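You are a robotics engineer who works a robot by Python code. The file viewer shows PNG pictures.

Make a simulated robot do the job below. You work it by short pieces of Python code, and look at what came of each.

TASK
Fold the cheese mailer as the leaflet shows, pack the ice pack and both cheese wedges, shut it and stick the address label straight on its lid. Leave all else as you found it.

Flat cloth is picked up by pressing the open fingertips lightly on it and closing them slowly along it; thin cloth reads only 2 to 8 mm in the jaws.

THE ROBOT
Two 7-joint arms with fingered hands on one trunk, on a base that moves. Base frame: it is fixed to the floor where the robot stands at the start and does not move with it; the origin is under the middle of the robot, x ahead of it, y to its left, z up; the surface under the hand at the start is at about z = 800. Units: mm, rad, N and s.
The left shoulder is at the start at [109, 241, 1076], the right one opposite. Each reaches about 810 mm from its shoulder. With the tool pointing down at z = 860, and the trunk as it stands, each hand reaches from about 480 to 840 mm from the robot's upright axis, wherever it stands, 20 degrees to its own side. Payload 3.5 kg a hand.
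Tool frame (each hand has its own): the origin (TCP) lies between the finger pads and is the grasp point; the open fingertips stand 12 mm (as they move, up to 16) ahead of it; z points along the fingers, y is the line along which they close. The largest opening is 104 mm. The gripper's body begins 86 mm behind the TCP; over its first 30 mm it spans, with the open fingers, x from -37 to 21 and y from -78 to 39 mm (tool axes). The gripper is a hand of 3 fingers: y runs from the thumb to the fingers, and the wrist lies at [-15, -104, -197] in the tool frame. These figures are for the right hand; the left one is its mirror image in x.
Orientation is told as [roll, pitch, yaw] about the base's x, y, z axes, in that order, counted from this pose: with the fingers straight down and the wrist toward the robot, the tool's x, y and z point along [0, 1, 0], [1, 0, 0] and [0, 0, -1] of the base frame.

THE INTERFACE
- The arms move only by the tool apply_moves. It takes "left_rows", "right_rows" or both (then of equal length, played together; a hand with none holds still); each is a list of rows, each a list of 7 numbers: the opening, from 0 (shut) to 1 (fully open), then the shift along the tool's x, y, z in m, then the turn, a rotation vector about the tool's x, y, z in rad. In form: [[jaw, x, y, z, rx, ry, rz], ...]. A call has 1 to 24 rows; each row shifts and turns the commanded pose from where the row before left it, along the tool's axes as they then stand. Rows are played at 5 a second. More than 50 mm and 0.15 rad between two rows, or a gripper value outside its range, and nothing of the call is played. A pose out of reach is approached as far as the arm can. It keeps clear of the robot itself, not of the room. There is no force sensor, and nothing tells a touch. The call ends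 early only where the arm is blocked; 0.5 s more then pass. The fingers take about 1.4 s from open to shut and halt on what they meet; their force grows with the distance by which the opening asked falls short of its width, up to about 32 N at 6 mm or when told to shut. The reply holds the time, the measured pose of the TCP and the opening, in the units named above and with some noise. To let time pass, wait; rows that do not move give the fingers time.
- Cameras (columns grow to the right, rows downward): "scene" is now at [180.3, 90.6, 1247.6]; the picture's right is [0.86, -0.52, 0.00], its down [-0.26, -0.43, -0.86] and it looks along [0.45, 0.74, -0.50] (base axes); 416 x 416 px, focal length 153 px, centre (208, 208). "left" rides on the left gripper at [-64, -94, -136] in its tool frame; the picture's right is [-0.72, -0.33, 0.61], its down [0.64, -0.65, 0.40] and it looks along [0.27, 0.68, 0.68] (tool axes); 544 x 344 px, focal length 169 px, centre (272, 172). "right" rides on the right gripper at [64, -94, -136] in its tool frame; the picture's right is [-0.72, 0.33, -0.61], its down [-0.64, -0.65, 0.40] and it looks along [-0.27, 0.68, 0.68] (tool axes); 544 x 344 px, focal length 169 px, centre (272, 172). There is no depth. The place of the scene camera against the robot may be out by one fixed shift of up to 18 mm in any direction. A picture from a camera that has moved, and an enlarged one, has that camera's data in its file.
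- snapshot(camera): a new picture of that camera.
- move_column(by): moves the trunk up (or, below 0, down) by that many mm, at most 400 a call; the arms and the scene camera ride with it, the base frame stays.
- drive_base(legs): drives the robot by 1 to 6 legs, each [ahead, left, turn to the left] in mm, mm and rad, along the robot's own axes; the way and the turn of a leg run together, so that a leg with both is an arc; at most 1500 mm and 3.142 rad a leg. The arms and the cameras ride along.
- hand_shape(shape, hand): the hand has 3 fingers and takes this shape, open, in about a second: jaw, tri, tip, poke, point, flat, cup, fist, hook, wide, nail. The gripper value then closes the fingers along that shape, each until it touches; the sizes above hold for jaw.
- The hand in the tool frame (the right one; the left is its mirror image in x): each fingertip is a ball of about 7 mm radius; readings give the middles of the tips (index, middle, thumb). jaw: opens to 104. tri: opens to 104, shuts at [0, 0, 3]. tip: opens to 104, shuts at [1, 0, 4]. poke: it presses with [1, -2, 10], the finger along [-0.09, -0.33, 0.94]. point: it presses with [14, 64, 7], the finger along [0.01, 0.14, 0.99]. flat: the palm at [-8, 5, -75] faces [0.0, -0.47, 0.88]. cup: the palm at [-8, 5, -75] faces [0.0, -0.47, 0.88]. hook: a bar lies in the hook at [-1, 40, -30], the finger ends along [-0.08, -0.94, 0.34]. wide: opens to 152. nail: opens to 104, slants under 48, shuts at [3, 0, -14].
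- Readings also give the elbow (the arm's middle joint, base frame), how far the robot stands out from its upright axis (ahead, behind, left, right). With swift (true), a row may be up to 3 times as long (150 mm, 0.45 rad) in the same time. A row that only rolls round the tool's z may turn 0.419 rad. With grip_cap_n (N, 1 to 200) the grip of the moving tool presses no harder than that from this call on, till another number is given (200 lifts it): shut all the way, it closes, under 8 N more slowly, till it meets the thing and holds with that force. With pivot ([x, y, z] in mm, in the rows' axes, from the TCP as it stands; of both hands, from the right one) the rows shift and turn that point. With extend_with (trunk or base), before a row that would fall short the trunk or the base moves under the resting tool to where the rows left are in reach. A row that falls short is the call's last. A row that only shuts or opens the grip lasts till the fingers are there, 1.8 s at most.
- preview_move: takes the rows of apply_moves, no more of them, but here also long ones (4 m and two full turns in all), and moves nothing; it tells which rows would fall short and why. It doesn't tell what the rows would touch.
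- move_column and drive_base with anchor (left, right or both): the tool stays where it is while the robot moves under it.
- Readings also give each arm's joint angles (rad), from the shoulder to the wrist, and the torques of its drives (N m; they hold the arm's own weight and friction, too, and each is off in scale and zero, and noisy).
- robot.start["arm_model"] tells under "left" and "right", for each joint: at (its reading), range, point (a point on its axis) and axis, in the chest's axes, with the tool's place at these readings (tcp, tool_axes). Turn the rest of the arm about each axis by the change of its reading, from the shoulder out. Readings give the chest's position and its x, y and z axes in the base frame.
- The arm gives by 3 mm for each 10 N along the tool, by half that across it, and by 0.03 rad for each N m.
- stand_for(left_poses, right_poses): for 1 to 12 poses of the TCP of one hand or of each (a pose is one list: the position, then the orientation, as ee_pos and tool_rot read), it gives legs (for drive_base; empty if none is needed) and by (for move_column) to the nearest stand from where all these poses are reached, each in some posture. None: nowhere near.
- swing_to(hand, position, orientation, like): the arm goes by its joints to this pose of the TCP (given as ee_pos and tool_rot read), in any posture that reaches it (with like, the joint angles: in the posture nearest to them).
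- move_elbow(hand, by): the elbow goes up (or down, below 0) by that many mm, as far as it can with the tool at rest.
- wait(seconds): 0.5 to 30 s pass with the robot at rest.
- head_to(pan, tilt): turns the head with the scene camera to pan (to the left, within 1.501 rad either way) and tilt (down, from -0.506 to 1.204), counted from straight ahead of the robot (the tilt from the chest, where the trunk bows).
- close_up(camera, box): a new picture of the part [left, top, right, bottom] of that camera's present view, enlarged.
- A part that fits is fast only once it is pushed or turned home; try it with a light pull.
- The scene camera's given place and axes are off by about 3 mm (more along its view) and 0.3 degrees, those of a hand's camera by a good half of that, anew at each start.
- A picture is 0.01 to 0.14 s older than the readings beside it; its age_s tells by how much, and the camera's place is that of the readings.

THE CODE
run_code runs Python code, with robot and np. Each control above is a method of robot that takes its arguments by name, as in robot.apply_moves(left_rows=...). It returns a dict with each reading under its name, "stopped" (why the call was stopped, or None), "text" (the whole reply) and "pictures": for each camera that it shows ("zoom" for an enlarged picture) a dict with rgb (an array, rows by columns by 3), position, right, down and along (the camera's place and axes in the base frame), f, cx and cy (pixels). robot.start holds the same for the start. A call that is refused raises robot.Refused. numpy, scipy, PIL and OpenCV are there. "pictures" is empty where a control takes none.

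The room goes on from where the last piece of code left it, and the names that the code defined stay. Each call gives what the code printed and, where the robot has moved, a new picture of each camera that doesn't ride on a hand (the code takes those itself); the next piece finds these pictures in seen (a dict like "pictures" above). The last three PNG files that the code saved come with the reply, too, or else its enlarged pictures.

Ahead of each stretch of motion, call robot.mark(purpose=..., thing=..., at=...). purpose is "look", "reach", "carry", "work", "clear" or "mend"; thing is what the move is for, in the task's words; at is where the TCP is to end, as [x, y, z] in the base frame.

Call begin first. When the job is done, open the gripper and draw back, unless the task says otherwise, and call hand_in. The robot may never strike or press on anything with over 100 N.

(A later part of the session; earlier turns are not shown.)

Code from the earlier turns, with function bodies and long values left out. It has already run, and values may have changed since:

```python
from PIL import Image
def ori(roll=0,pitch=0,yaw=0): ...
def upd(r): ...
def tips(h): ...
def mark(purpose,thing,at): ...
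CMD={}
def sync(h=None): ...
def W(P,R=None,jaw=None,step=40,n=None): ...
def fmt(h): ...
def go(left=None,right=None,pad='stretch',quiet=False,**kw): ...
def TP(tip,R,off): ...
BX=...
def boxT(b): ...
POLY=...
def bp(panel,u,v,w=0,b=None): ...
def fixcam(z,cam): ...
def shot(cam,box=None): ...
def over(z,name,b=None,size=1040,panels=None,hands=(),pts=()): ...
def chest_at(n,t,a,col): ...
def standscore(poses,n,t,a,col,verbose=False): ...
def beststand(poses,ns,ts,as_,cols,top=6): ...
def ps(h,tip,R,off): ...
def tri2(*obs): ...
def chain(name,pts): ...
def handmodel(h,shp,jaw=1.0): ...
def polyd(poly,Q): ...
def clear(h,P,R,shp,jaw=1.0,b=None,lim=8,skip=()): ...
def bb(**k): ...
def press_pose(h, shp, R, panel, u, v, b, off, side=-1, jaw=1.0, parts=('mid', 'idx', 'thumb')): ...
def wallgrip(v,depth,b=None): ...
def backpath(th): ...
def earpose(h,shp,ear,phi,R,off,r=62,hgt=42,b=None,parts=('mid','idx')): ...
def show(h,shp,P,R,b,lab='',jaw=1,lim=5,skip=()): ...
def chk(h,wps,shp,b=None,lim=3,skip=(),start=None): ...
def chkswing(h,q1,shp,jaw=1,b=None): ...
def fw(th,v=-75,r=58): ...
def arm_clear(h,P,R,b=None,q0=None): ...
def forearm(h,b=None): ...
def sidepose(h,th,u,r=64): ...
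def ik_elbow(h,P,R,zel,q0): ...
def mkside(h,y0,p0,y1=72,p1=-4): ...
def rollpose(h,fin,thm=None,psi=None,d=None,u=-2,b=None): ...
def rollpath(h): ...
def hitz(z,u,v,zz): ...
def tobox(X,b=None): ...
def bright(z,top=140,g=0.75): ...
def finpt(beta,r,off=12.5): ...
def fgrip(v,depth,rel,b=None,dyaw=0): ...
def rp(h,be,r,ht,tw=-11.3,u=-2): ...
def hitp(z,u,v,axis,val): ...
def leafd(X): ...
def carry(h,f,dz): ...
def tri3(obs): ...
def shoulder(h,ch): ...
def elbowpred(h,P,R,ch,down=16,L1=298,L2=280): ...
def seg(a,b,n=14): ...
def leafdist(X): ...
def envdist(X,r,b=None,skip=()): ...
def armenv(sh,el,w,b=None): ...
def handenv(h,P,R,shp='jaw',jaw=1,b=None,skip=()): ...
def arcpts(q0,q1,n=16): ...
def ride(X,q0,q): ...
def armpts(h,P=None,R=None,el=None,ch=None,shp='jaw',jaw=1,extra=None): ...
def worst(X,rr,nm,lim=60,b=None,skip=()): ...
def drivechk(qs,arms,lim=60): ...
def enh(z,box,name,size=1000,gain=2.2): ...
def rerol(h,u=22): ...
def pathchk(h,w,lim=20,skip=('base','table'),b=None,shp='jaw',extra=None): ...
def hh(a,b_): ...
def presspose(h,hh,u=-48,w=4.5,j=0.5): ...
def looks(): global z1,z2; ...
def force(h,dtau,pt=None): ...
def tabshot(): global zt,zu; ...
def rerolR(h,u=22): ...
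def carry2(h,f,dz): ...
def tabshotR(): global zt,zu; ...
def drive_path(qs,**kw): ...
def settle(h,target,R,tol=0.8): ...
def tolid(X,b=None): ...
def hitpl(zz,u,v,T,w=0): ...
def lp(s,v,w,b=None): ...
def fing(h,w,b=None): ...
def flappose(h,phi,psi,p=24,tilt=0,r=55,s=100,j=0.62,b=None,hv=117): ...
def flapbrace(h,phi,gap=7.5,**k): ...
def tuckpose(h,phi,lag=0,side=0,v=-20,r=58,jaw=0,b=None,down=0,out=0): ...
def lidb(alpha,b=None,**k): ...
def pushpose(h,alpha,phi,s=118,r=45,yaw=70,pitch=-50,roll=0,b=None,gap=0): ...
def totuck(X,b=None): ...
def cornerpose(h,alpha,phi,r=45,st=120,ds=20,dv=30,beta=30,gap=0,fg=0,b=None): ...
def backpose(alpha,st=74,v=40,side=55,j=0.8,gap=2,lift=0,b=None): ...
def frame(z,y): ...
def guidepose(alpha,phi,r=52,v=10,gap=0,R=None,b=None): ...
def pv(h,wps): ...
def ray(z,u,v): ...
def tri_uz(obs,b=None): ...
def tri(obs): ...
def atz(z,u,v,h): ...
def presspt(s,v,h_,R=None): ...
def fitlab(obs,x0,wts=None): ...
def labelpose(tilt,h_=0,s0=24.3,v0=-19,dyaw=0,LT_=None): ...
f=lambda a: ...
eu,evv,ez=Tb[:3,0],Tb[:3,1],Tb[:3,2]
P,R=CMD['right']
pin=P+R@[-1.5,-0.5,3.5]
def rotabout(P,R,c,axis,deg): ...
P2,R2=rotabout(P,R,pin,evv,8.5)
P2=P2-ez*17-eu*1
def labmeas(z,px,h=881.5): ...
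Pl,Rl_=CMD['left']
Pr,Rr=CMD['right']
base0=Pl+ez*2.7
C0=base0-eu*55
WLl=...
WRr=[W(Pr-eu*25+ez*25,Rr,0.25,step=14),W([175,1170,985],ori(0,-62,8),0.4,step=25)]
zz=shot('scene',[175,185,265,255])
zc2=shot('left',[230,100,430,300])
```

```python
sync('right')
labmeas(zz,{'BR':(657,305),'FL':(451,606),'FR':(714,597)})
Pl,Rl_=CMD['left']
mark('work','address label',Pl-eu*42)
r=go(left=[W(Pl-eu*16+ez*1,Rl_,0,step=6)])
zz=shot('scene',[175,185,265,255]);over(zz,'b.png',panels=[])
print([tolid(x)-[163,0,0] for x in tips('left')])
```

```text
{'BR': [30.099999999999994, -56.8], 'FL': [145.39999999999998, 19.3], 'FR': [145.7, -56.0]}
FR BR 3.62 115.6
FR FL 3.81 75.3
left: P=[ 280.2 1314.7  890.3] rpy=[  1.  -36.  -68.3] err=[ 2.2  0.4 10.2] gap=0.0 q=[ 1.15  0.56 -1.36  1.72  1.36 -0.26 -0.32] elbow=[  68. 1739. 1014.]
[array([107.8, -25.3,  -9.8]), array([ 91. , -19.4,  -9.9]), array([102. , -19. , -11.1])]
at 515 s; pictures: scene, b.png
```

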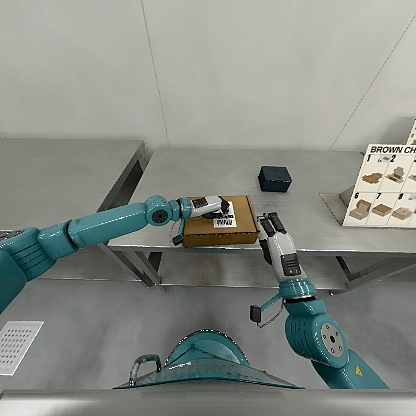

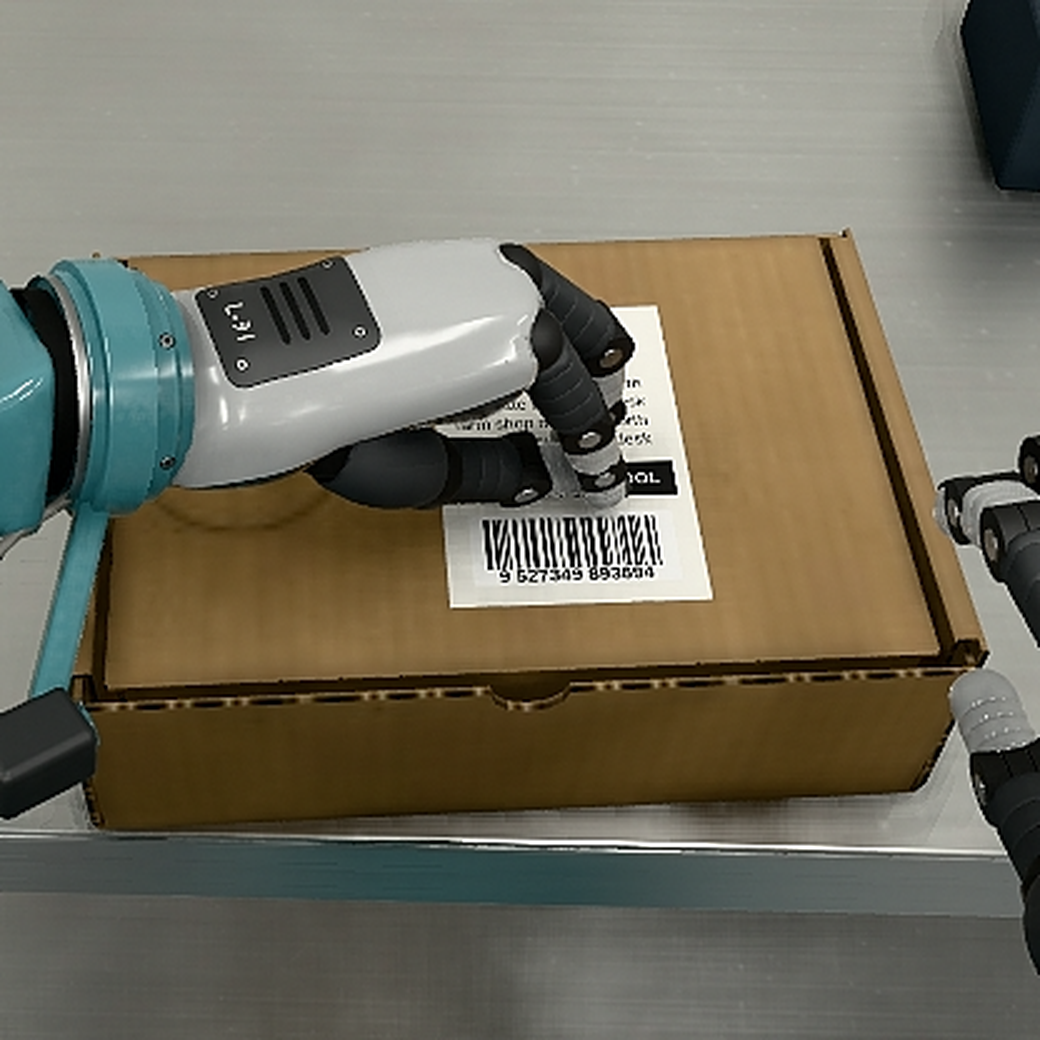

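```python
Pl,Rl_=CMD['left']
def at(s,v,dz=0): return Pl-eu*(s-102)+evv*(v+19)+ez*dz
WLl=[W(at(130,-19,-0.5),Rl_,0,step=14),W(at(131,5,-0.5),Rl_,0,step=14),W(at(45,5,0.5),Rl_,0,step=15),W(at(45,-42,0.5),Rl_,0,step=15),W(at(131,-42,-0.5),Rl_,0,step=15)]
t=pv('left',WLl);print(t,hh(armpts('left',WLl[-1]['P'],Rl_,jaw=0),armpts('right',jaw=0.35)))
assert 'every row' in t
mark('work','address label',WLl[-1]['P'])
r=go(left=WLl)
print([tolid(x)-[163,0,0] for x in tips('left')])
WU=[W(at(131,-42,24),Rl_,0,step=8),W(at(125,60,95),Rl_,0.3,step=35),W(at(120,190,130),Rl_,0.6,step=40)]
t=pv('left',WU);print(t)
assert 'every row' in t
mark('clear','shut mailer',WU[-1]['P'])
r=go(left=WU)
zz=shot('scene',[175,185,265,255]);over(zz,'b.png',panels=[])
zc2=shot('left');over(zc2,'c.png',panels=[])
zr=shot('right');over(zr,'a.png',panels=[])
```

```text
every row is in reach (63, np.str_('idx'), np.str_('idx'))
left: P=[ 253.4 1289.3  888.3] rpy=[  0.7 -35.9 -68.2] err=[ 2.8 -0.   8.7] gap=0.0 q=[ 1.05  0.51 -1.31  1.8   1.   -0.34 -0.03] elbow=[  60. 1728.  995.]
[array([136.3, -48.7,  -8.3]), array([119.5, -42.8,  -8.3]), array([130.6, -42.4,  -9.6])]
every row is in reach
left: P=[ 244.7 1522.2 1008.6] rpy=[  0.2 -35.1 -68. ] err=[-0.6  0.7 -1.5] gap=56.6 q=[ 1.1   1.19 -0.98  2.    2.21 -0.61 -0.91] elbow=[ -44. 1870. 1093.]
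at 522 s; pictures: scene, b.png, c.png, a.png
```

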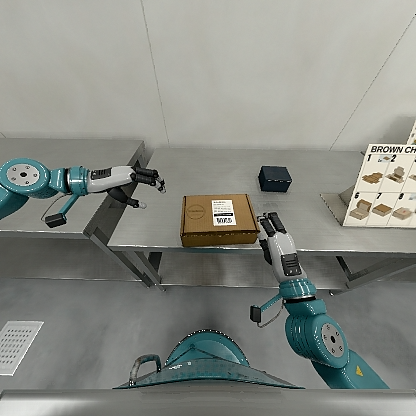

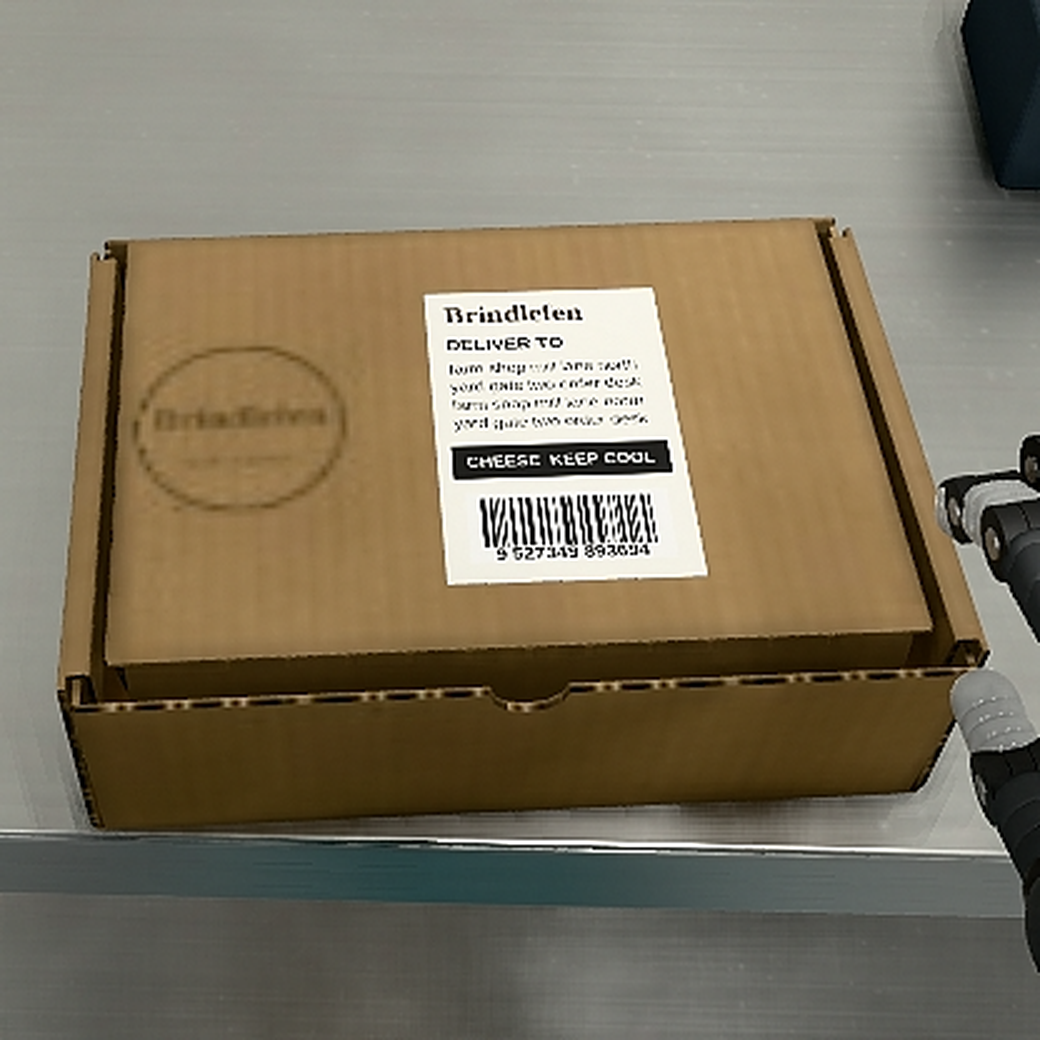

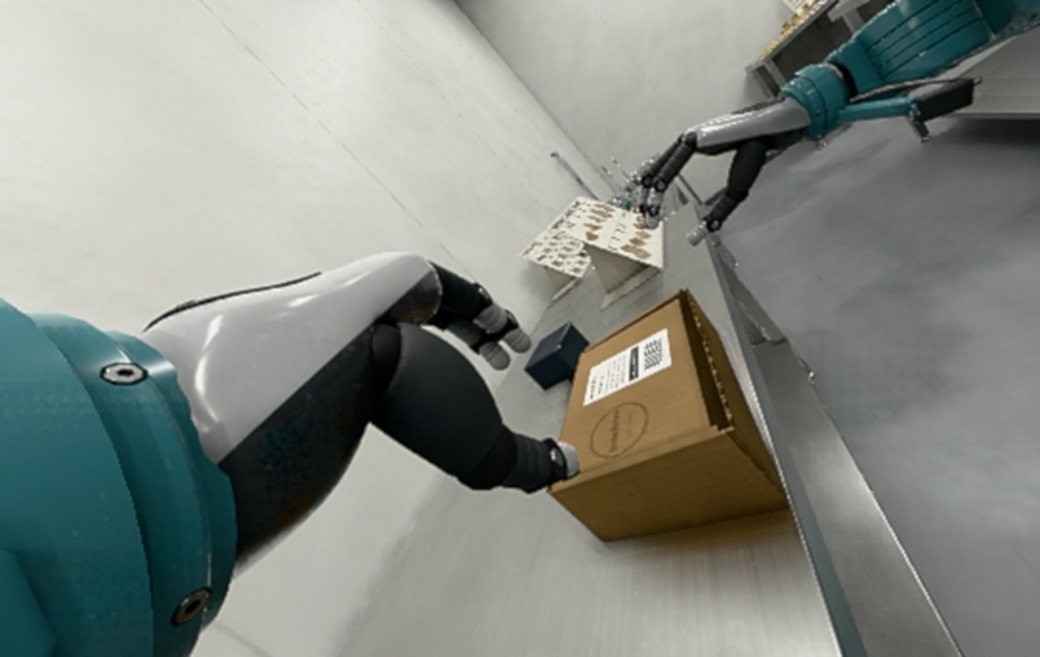

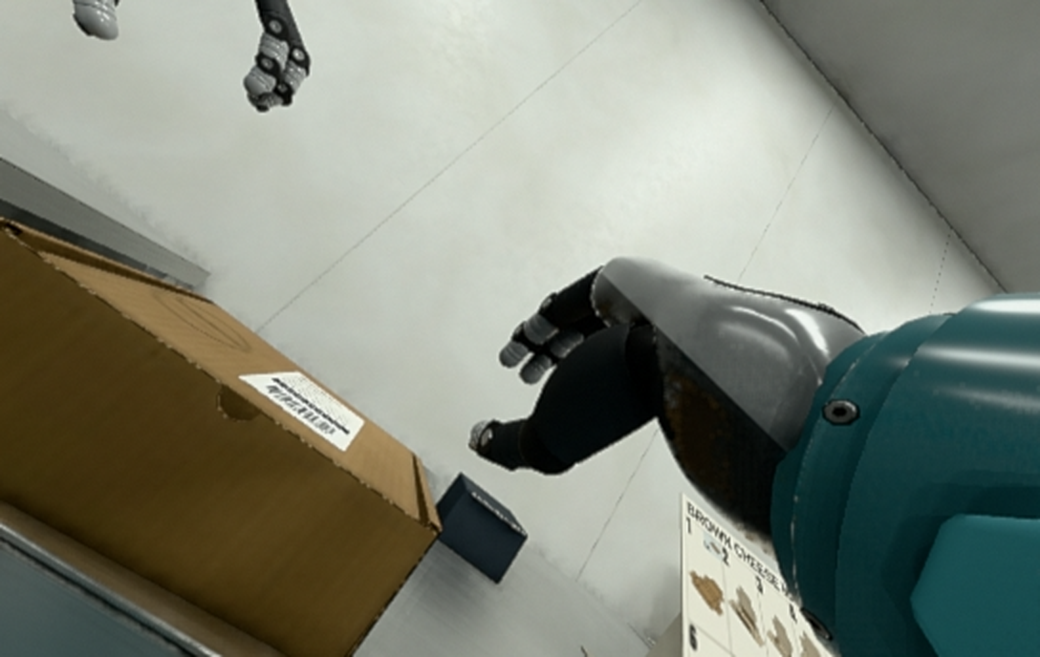

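```python
zl2=shot('left',[270,130,430,300]);over(zl2,'c.png',panels=[])
zr2=shot('right',[0,100,260,344]);over(zr2,'a.png',panels=[])
for n_ in('a.png','c.png'):
    im=Image.open(n_);a=255*(np.array(im)/255.)**0.7;Image.fromarray(a.clip(0,255).astype('uint8')).save(n_)
z3=shot('scene',[176,222,200,246]);over(z3,'b.png',panels=[])
for k,p in{'lidBL':(128,242),'lidBR':(815,222),'lidFL':(107,666),'lidFR':(932,631),'frontL':(78,707),'sideBL':(92,258),'sideFL':(60,692)}.items(): print(k,tobox(atz(zz,*p,881.5)))
labmeas(zz,{'BL':(424,295),'BR':(653,288),'FL':(447,585),'FR':(708,575)})
```

```text
lidBL [ 90.7 117.4  78.5]
lidBR [  89.8 -116.7   78.5]
lidFL [-76.9 115.   78.5]
lidFR [ -76.  -115.1   78.5]
frontL [-89.5 122.1  78.5]
sideBL [ 83.6 129.   78.5]
sideFL [-84.6 127.3  78.5]
{'BL': [22.400000000000006, 18.9], 'BR': [22.69999999999999, -56.8], 'FL': [138.0, 19.5], 'FR': [137.89999999999998, -55.6]}
FL BL 3.77 115.6
FR BR 3.48 115.2
BR BL 3.86 75.7
FR FL 4.12 75.1
at 522 s; pictures: a.png, c.png, b.png
```

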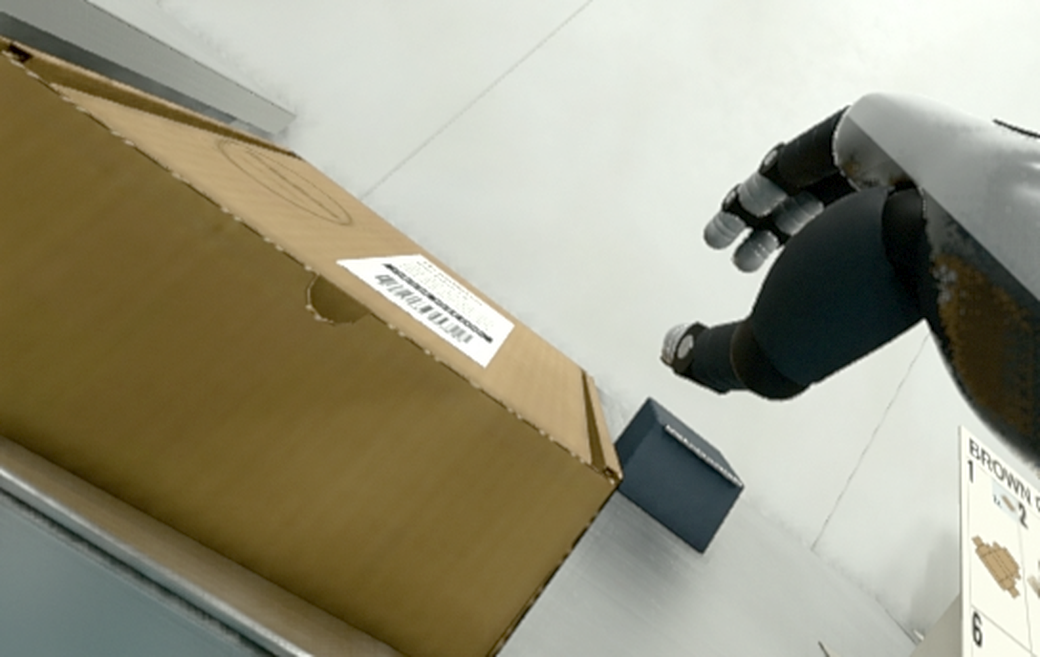

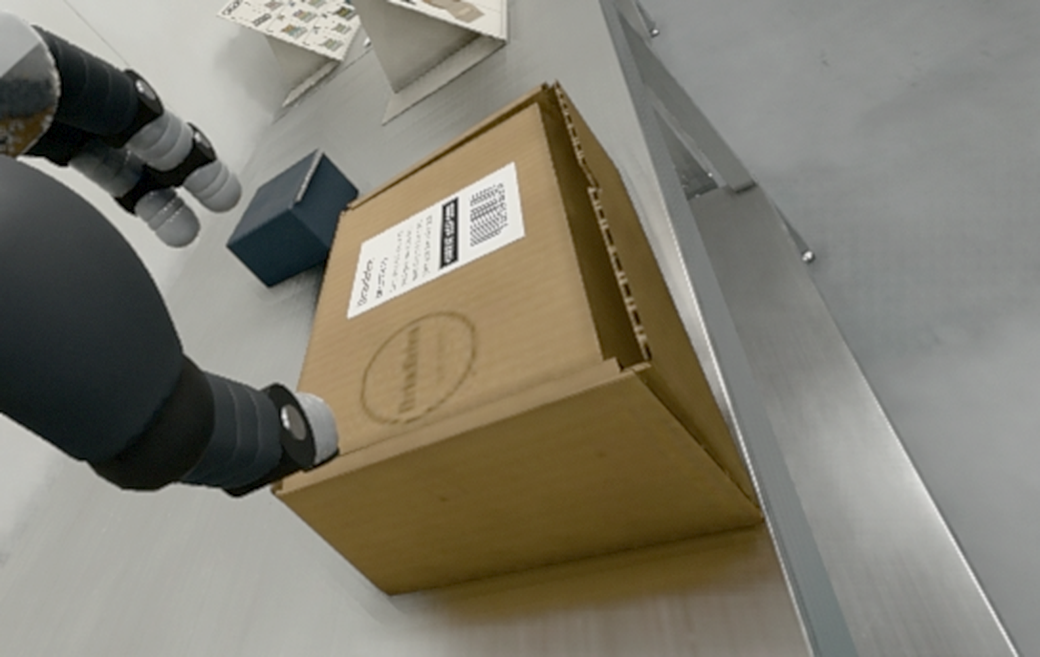

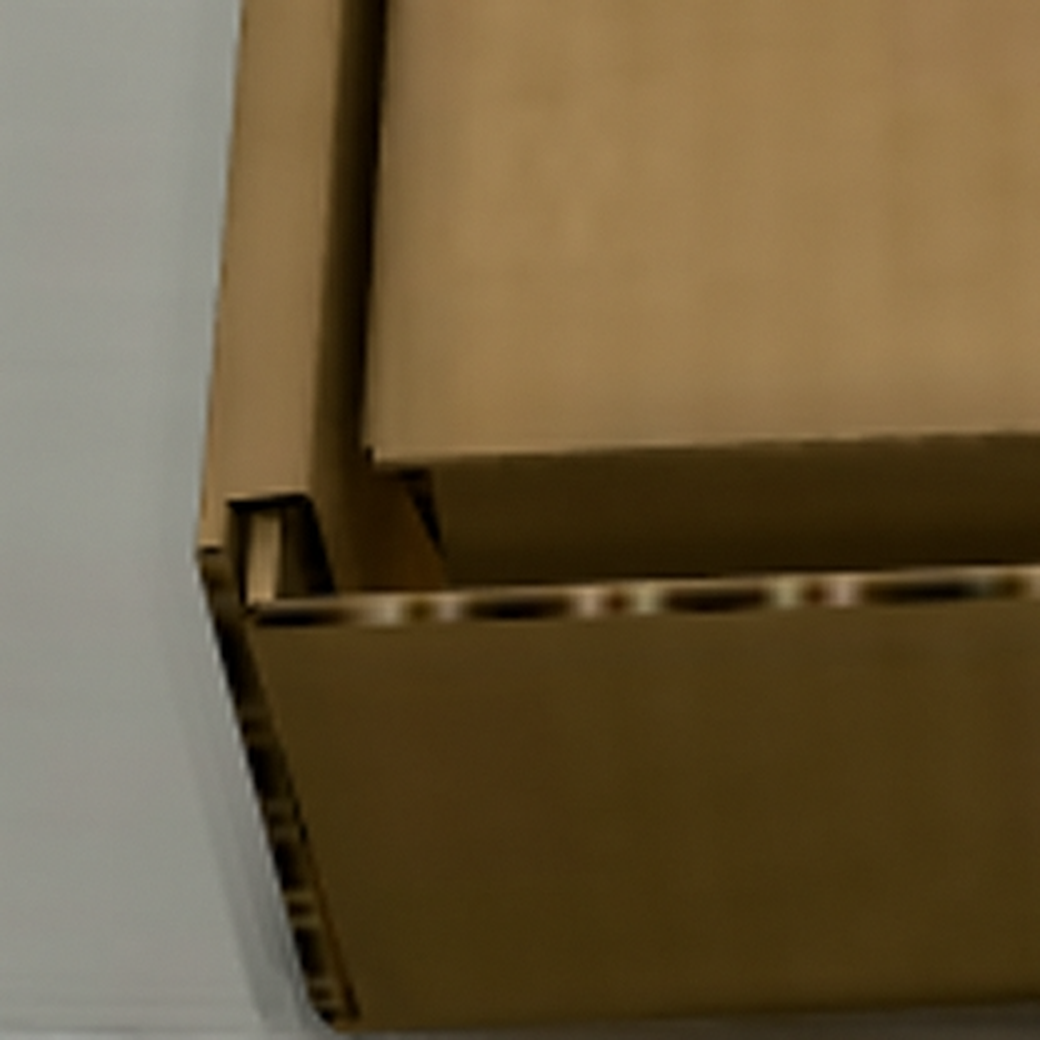

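```python
BX.update(back=86.5,front=87.5,tuck=83);BX.update(lid=180-BX['back']+2.0)
print(tobox(lp(0,0,-3)),tobox(bp('back',163,0,-3)),tobox(bp('front',-163,20,-3)))
def wallpose(h,R,panel,v,zz_,gap):
    Tb=boxT(BX)['base'];eu=Tb[:3,0];sg=1 if panel=='back' else -1;T=boxT(BX)[panel]
    P=TP(Tb[:3,3]+Tb[:3,0]*sg*130+Tb[:3,1]*v+Tb[:3,2]*zz_,R,[0,0,3.5])
    N,C,rr=handmodel(h,'jaw',0)
    def f(d):
        L=(P-sg*eu*d+C@R.T-T[:3,3])@T[:3,:3];return (np.hypot(polyd(POLY[panel],L[:,:2]),np.abs(L[:,2]+1.5))-1.5-rr).min()-gap
    d=0
    while f(d)>0: d+=0.25
    return W(P-sg*eu*d,R,0,step=25)
RB=ori(0,-12,BX['yaw']-74);RF=frame([0.62,0.68,-0.4],[0.28,0.28,0.92]);VV=22
wl=wallpose('left',RB,'back',VV,62,12);wr=wallpose('right',RF,'front',VV,58,10)
print(wl['P'].round(1),clear('left',wl['P'],RB,'jaw',0,lim=25));print(wr['P'].round(1),clear('right',wr['P'],RF,'jaw',0,lim=25))
WLl=[W(wl['P']+[-10,45,75],RB,0,step=35),W(wl['P']+[0,6,32],RB,0,step=22),dict(wl,step=14)]
WRr=[W(wr['P']-eu*14-evv*35+ez*35,RF,0,step=22),dict(wr,step=16)]
pathchk('left',WLl,lim=14,skip=());pathchk('right',WRr+[W(wr['P']+eu*36,RF,0)],lim=14,skip=('front','lid','tuck','base'))
```

```text
[88.7 -0.  81.9] [91.8  0.  78.7] [-90.4  20.   78.8]
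[ 418.4 1363.6  868.4] thumb/back:12 idx/back:19 thumb/lid:13 idx/lid:21
[ 178.7 1343.6  862.4] thumb/front:23 mid/front:10 idx/front:22 mid/tuck:22
left 12 {'thumb/back': (13, 11)}
left every row is in reach
left fingertips at the last pose, as now bent (base frame): [[28.0, 1393.0, 873.0], [42.0, 1403.0, 873.0], [-11.0, 1455.0, 859.0]]
right 11 {}
right every row is in reach
right fingertips at the last pose, as now bent (base frame): [[-179.0, 1365.0, 885.0], [-163.0, 1359.0, 885.0], [-182.0, 1344.0, 838.0]]
at 522 s; pictures: scene
```

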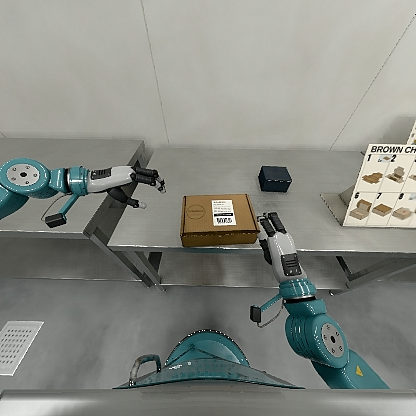

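```python
wr=wallpose('right',RF,'front',28,57,10);WRr=[W(wr['P']-eu*14-evv*35+ez*35,RF,0,step=22),dict(wr,step=16)]
assert 'every row' in pv('right',WRr+[W(wr['P']+eu*38,RF,0)]) and 'every row' in pv('left',WLl)
mark('mend','back wall of the shut mailer',wl['P'])
r=go(left=WLl,right=WRr)
zz=shot('scene',[170,175,270,265]);over(zz,'b.png',panels=[],hands=('left','right'))
zl2=shot('left',[170,70,450,330]);over(zl2,'c.png',panels=[])
zr2=shot('right',[150,70,400,330]);over(zr2,'a.png',panels=[])
print([tobox(x) for x in tips('left')],[tobox(x) for x in tips('right')])
```

```text
left: P=[ 418.6 1364.3  869.3] rpy=[  0.1 -12.  -69.7] err=[0.2 0.7 0.9] gap=0.0 q=[ 1.4   0.16 -1.26  0.77  1.81 -0.89 -0.92] elbow=[ 133. 1625. 1066.]
right: P=[ 179.5 1348.1  862.9] rpy=[  2.9 -66.3  49. ] err=[ 1.2 -1.5  1.5] gap=0.0 q=[ 0.34  0.74 -1.09  1.95 -2.22 -0.48  2.74] elbow=[-82. 936. 925.]
[array([116.7,  19.6,  63.1]), array([133. ,  25.2,  64.1]), array([124.1,  23.5,  65.9])] [array([-120.2,   32. ,   60.5]), array([-108.1,   19.4,   59.2]), array([-118.3,   23.4,   54.6])]
at 527 s; pictures: scene, b.png, c.png, a.png
```

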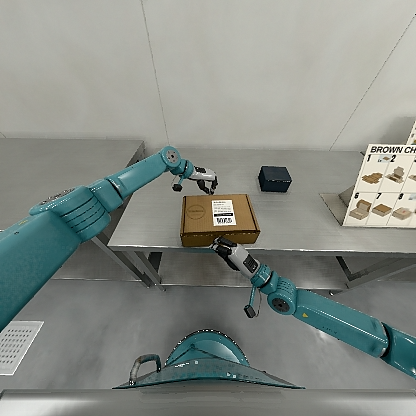

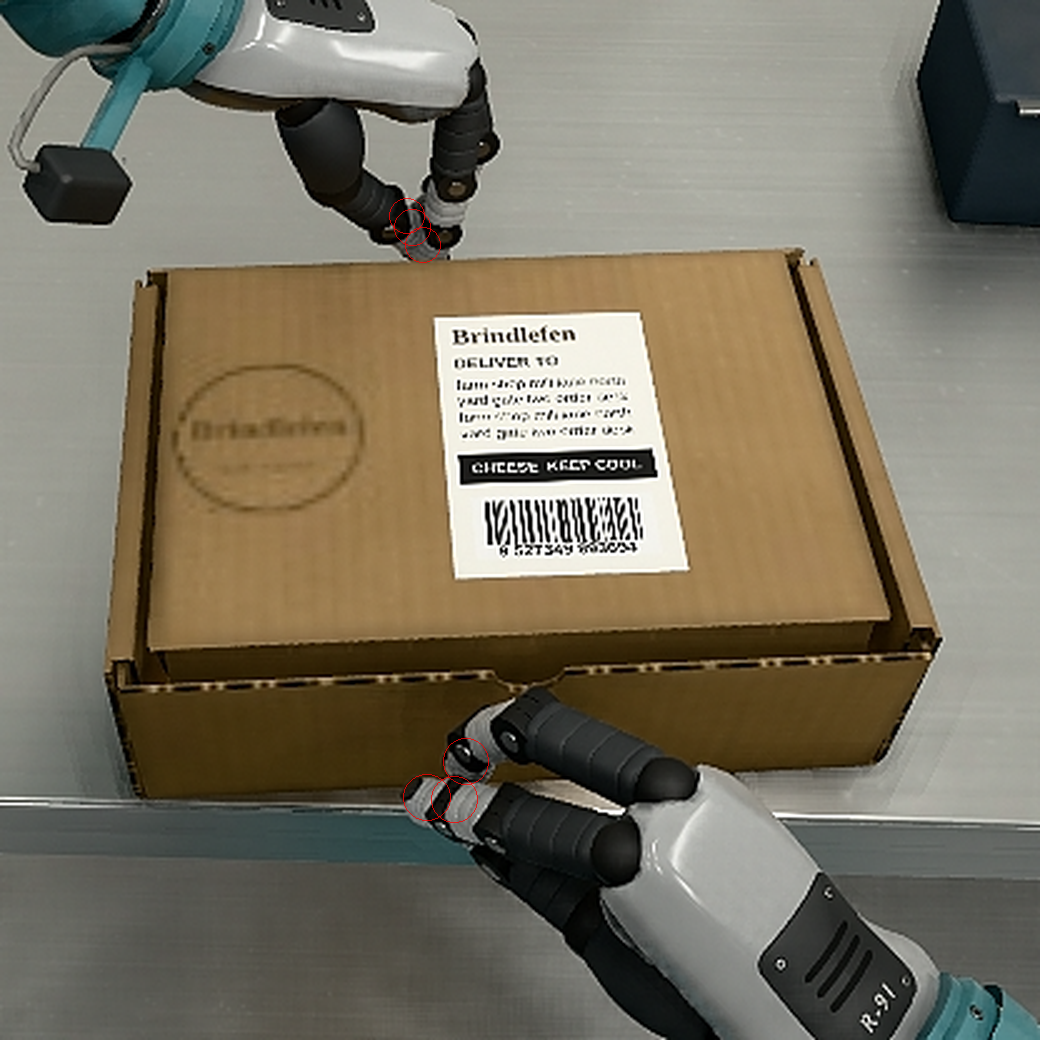

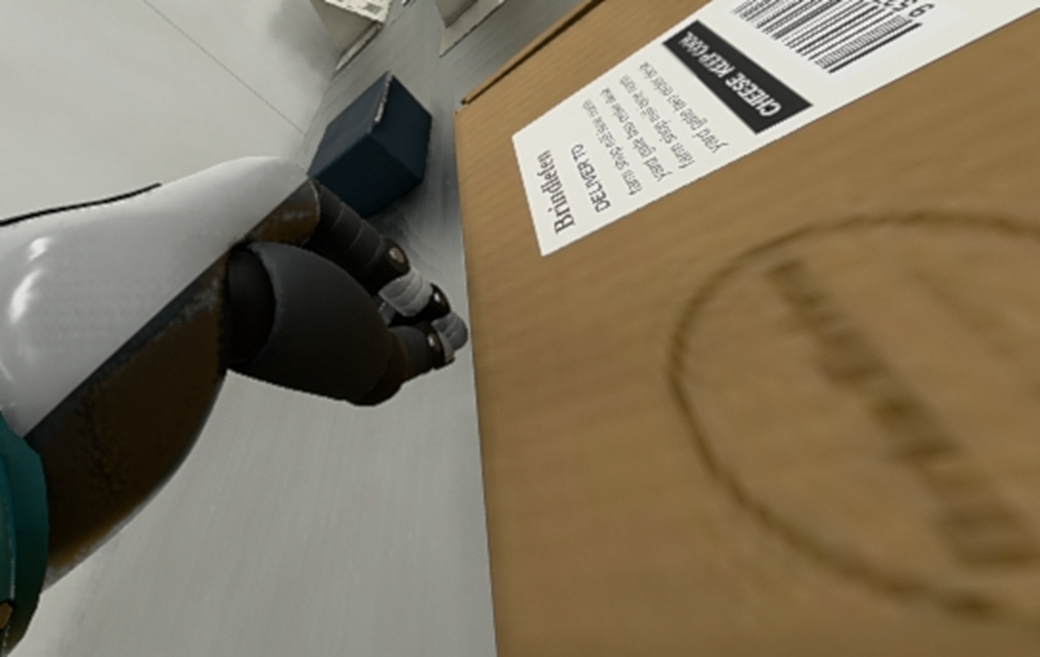

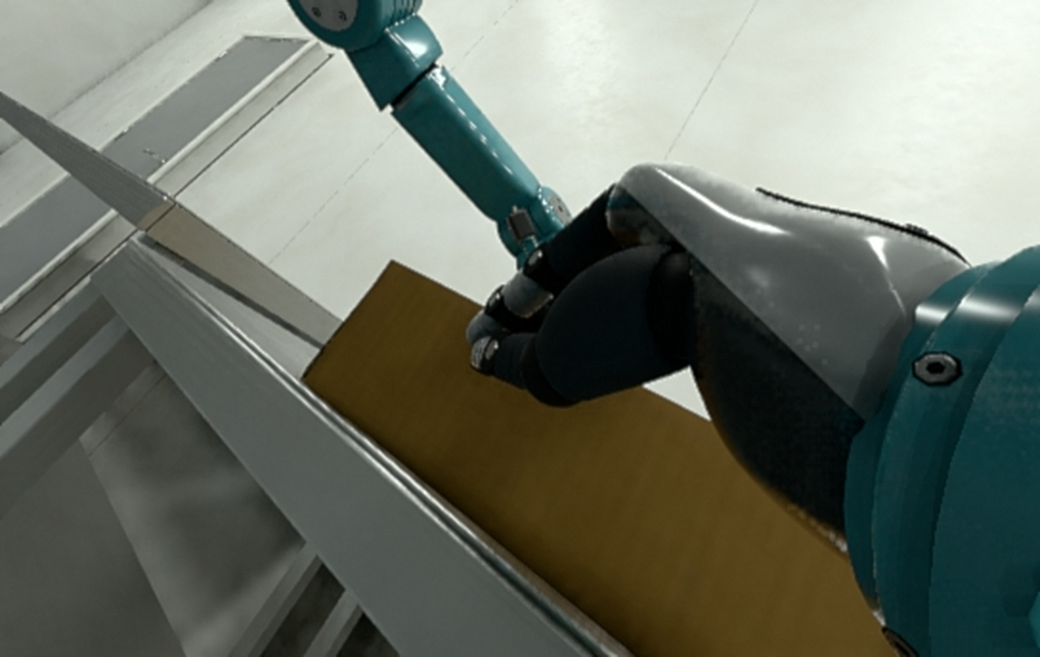

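```python
Pr,Rr=CMD['right']
mark('mend','back wall of the shut mailer',Pr+eu*42)
r=go(right=[W(Pr+eu*26,Rr,0,step=9),W(Pr+eu*42,Rr,0,step=5.5)])
print(fmt('left'))
zz=shot('scene',[170,175,270,265]);over(zz,'b.png',panels=[])
zl2=shot('left',[170,70,450,330]);over(zl2,'c.png',panels=[])
```

```text
right: P=[ 218.5 1353.4  862.9] rpy=[  3.1 -66.5  48.9] err=[-1.7  0.9  1.5] gap=0.0 q=[ 0.49  0.71 -1.15  1.84 -2.19 -0.49  2.8 ] elbow=[-53. 945. 928.]
left: P=[ 419.9 1363.6  871.3] rpy=[  0.2 -12.  -69.7] err=[ 1.5 -0.   2.9] gap=0.0 q=[ 1.4   0.15 -1.26  0.76  1.81 -0.88 -0.93] elbow=[ 132. 1624. 1072.]
at 529 s; pictures: scene, b.png, c.png
```

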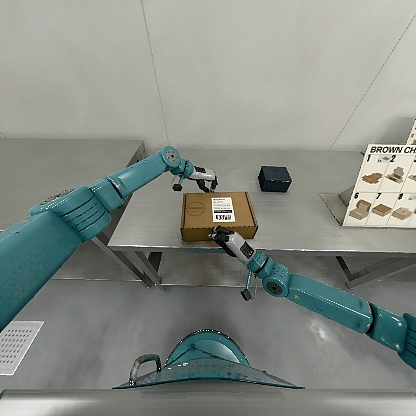

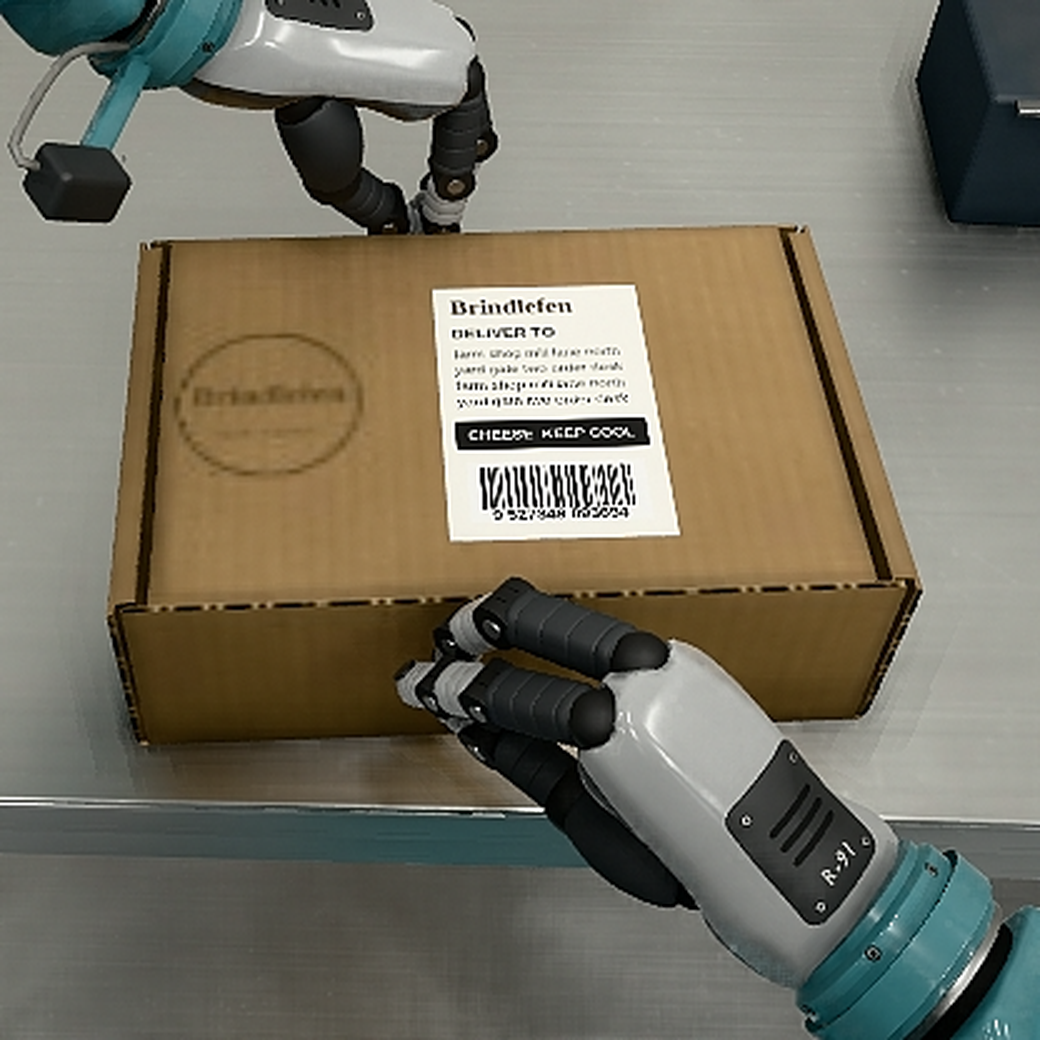

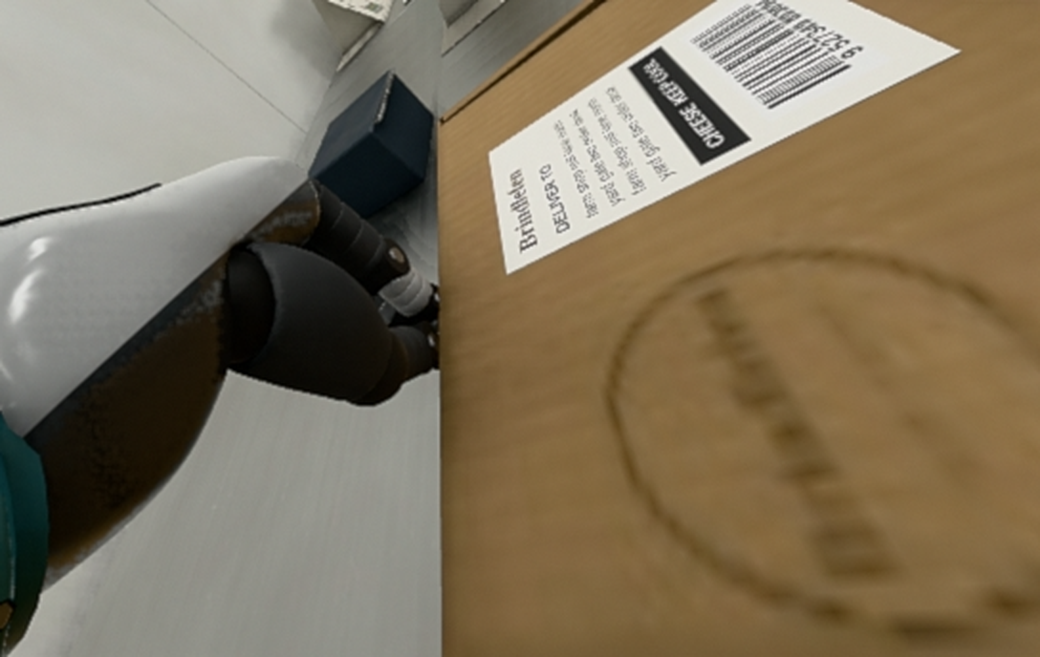

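```python
Pr,Rr=CMD['right'];Pl,Rl_=CMD['left']
WRr=[W(Pr-eu*14,Rr,0,step=6),W(Pr-eu*50-evv*60+ez*45,Rr,0.3,step=25),W([175,1150,985],ori(0,-50,52),0.7,step=35)]
WLl=[W(Pl+eu*10,Rl_,0,step=5),W(Pl+eu*10+ez*55+evv*20,Rl_,0.15,step=20),W([300,1560,1010],ori(0,-30,-68),0.7,step=40)]
t1,t2=pv('right',WRr),pv('left',WLl);print(t1,t2)
assert 'every row' in t1 and 'every row' in t2
pathchk('left',WLl,lim=15,skip=('back','lid'));pathchk('right',WRr,lim=15,skip=('front',))
r=go(right=[W(Pr+eu*4,Rr,0,n=2)],quiet=True)
mark('clear','shut mailer',WRr[-1]['P'])
r=go(right=WRr,left=WLl)
zz=shot('scene',[170,175,270,265]);over(zz,'b.png',panels=[])
zl2=shot('left');over(zl2,'c.png',panels=[])
zr2=shot('right');over(zr2,'a.png',panels=[])
```

```text
right hand would fall short: row 3 (row 3: joint 7 at its end (1 is at the shoulder); short by 48.0 mm and 0.087 rad; another posture of the arm reaches the last pose; wi every row is in reach
Traceback (most recent call last):
  File "code246", line 5, in <module>
    assert 'every row' in t1 and 'every row' in t2
           ^^^^^^^^^^^^^^^^^^^^^^^^^^^^^^^^^^^^^^^
AssertionError
at 529 s; pictures: scene
```

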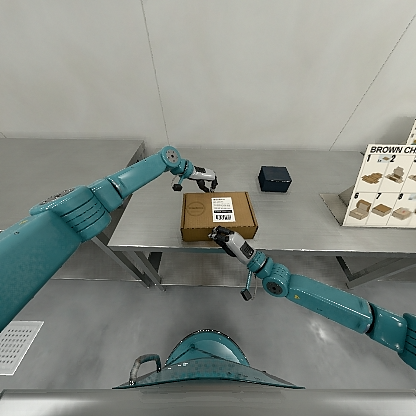

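```python
for Pe,Re in[([150,1215,965],Rr),([165,1200,975],ori(0,-66,30)),([150,1230,960],ori(0,-68,30)),([200,1130,985],ori(0,-68,25)),([140,1240,950],Rr)]:
    ws=[WRr[0],WRr[1],W(Pe,Re,0.7,step=35)];print(Pe,pv('right',ws))
```

```text
[150, 1215, 965] every row is in reach
[165, 1200, 975] every row is in reach
[150, 1230, 960] every row is in reach
[200, 1130, 985] every row is in reach
[140, 1240, 950] every row is in reach
at 529 s; pictures: scene
```

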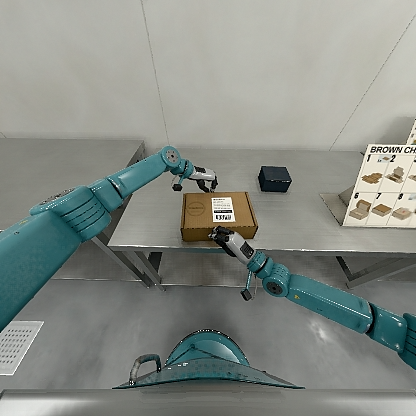

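```python
WRr[2]=W([150,1215,965],Rr,0.8,step=35);WLl[2]['jaw']=0.8
pathchk('left',WLl,lim=15,skip=('back','lid'));pathchk('right',WRr,lim=15,skip=('front',))
r=go(right=[W(Pr+eu*4,Rr,0,n=2)],quiet=True)
mark('clear','shut mailer',WRr[-1]['P'])
r=go(right=WRr,left=WLl,grip_cap_n=200)
zz=shot('scene',[170,175,270,265]);over(zz,'b.png',panels=[])
zl2=shot('left');over(zl2,'c.png',panels=[])
zr2=shot('right');over(zr2,'a.png',panels=[])
```

```text
left 11 {}
left every row is in reach
left fingertips at the last pose, as now bent (base frame): [[-162.0, 1573.0, 1009.0], [-149.0, 1586.0, 1010.0], [-157.0, 1581.0, 1010.0]]
right 10 {'mid/lid': (-4, 0), 'mid/tuck': (-5, 1), 'idx/lid': (7, 0), 'idx/tuck': (-2, 0), 'thumb/tuck': (-3, 0)}
right every row is in reach
right fingertips at the last pose, as now bent (base frame): [[-205.0, 1213.0, 967.0], [-192.0, 1204.0, 965.0], [-202.0, 1207.0, 961.0]]
left: P=[ 300.7 1560.3 1009.6] rpy=[  0.1 -30.  -68. ] err=[ 0.7  0.3 -0.4] gap=73.5 q=[ 1.22  1.07 -0.98  1.71  2.19 -0.85 -0.93] elbow=[  -9. 1857. 1090.]
right: P=[ 150.9 1216.4  963.7] rpy=[  3.  -66.2  48.9] err=[ 0.9  1.4 -1.3] gap=67.3 q=[ 0.33  1.39 -1.03  2.33 -2.07 -0.69  2.89] elbow=[-109.  826. 1083.]
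at 532 s; pictures: scene, b.png, c.png, a.png
```

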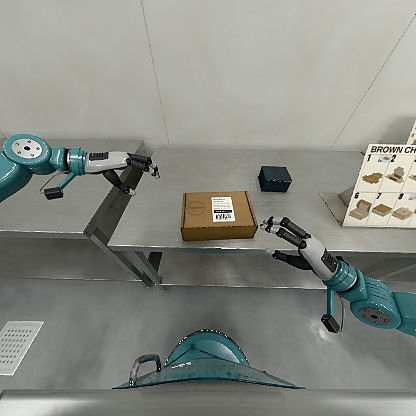

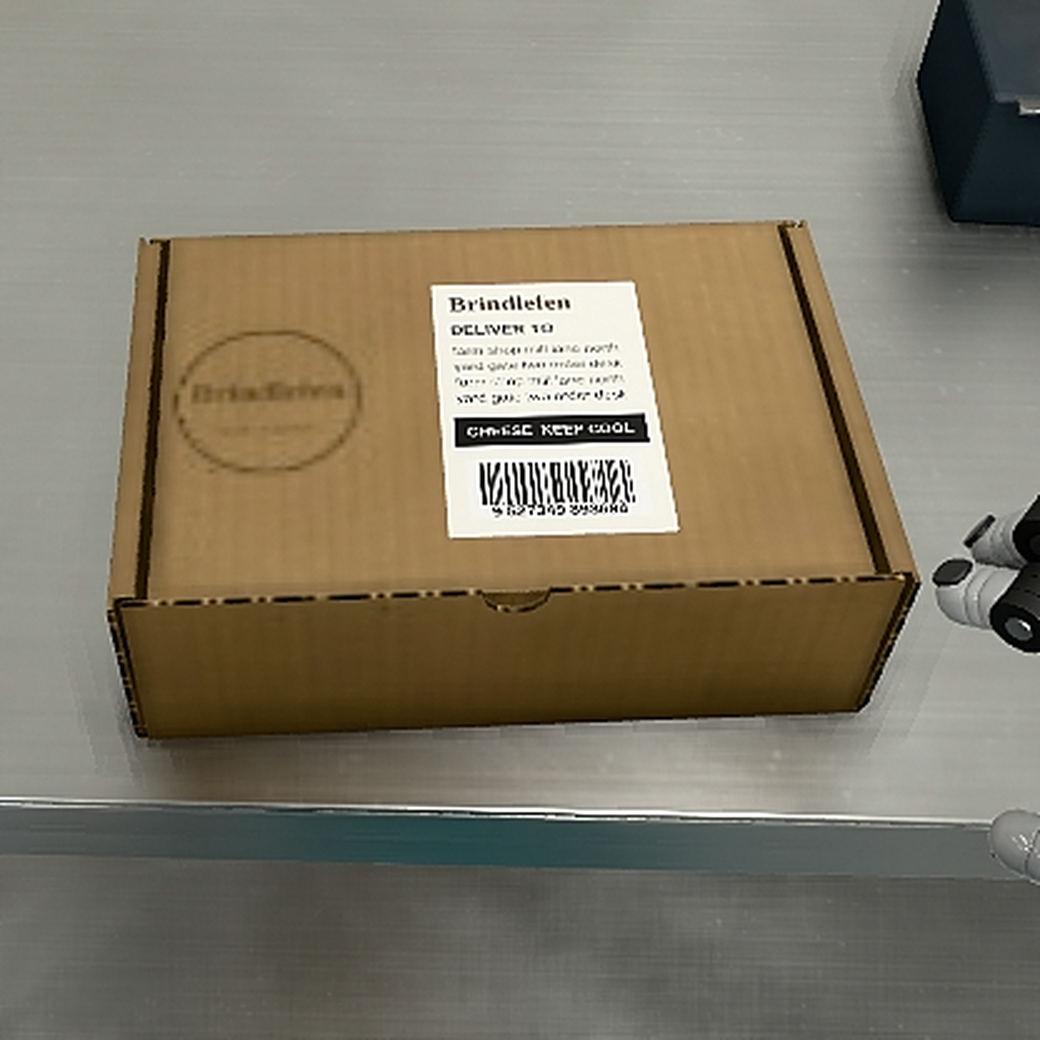

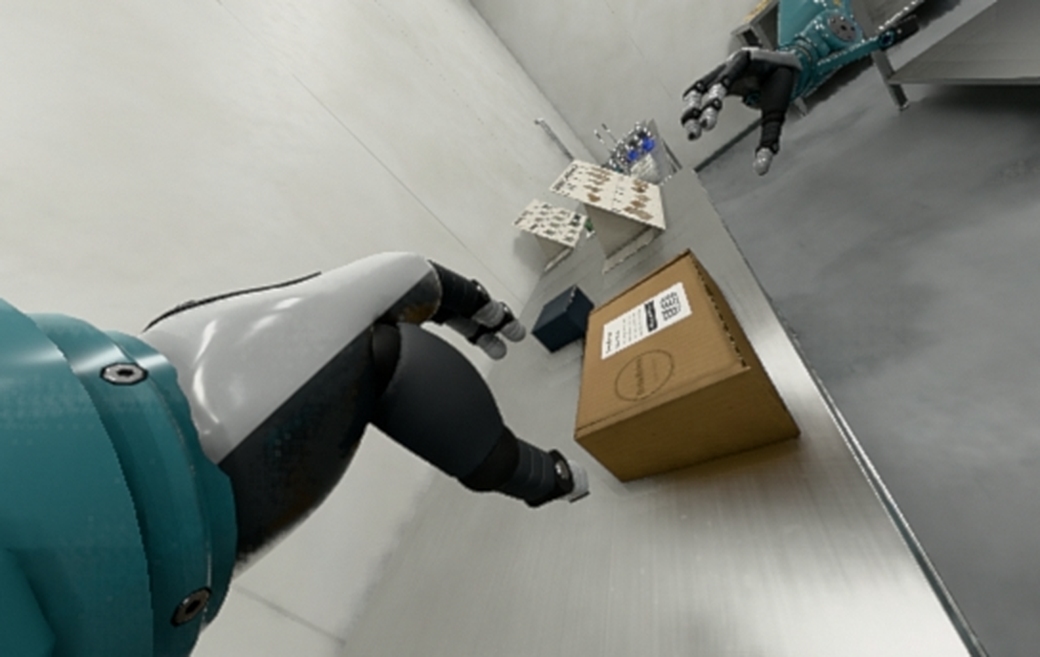

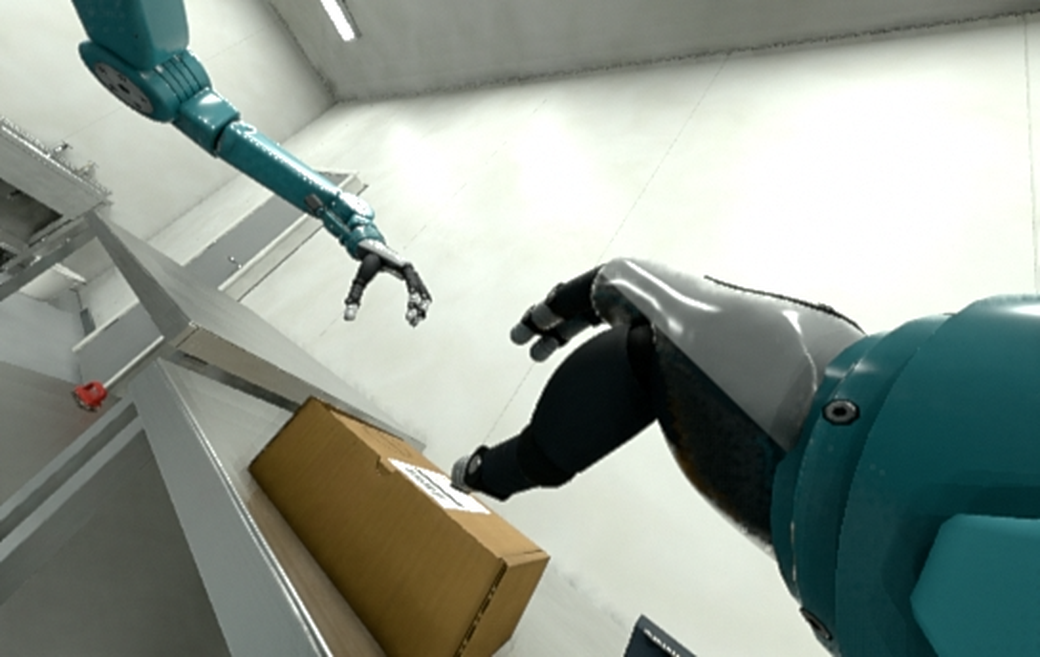

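```python
upd(robot.wait(seconds=4))
zz=shot('scene',[170,175,270,265]);over(zz,'b.png',panels=[])
A=lambda p,q:(lambda d:np.degrees(np.arctan2(d[1],d[0])).round(2))(atz(zz,*q,881)-atz(zz,*p,881))
print('lid sides',A((149,594),(169,241)),A((874,571),(779,225)),'lid back',A((779,225),(169,241))-90)
print('label sides',A((448,539),(431,285)),A((680,531),(634,282)),'label ends',A((634,282),(431,285))-90,A((680,531),(448,539))-90)
zf=shot('scene',[335,135,416,235]);over(zf,'a.png',panels=[])
zg=shot('left',[290,120,430,260]);over(zg,'c.png',panels=[])
```

```text
lid sides 4.61 2.99 lid back 3.6299999999999955
label sides 3.33 3.22 label ends 2.6400000000000006 3.8599999999999994
at 536 s; pictures: scene, b.png, a.png, c.png
```

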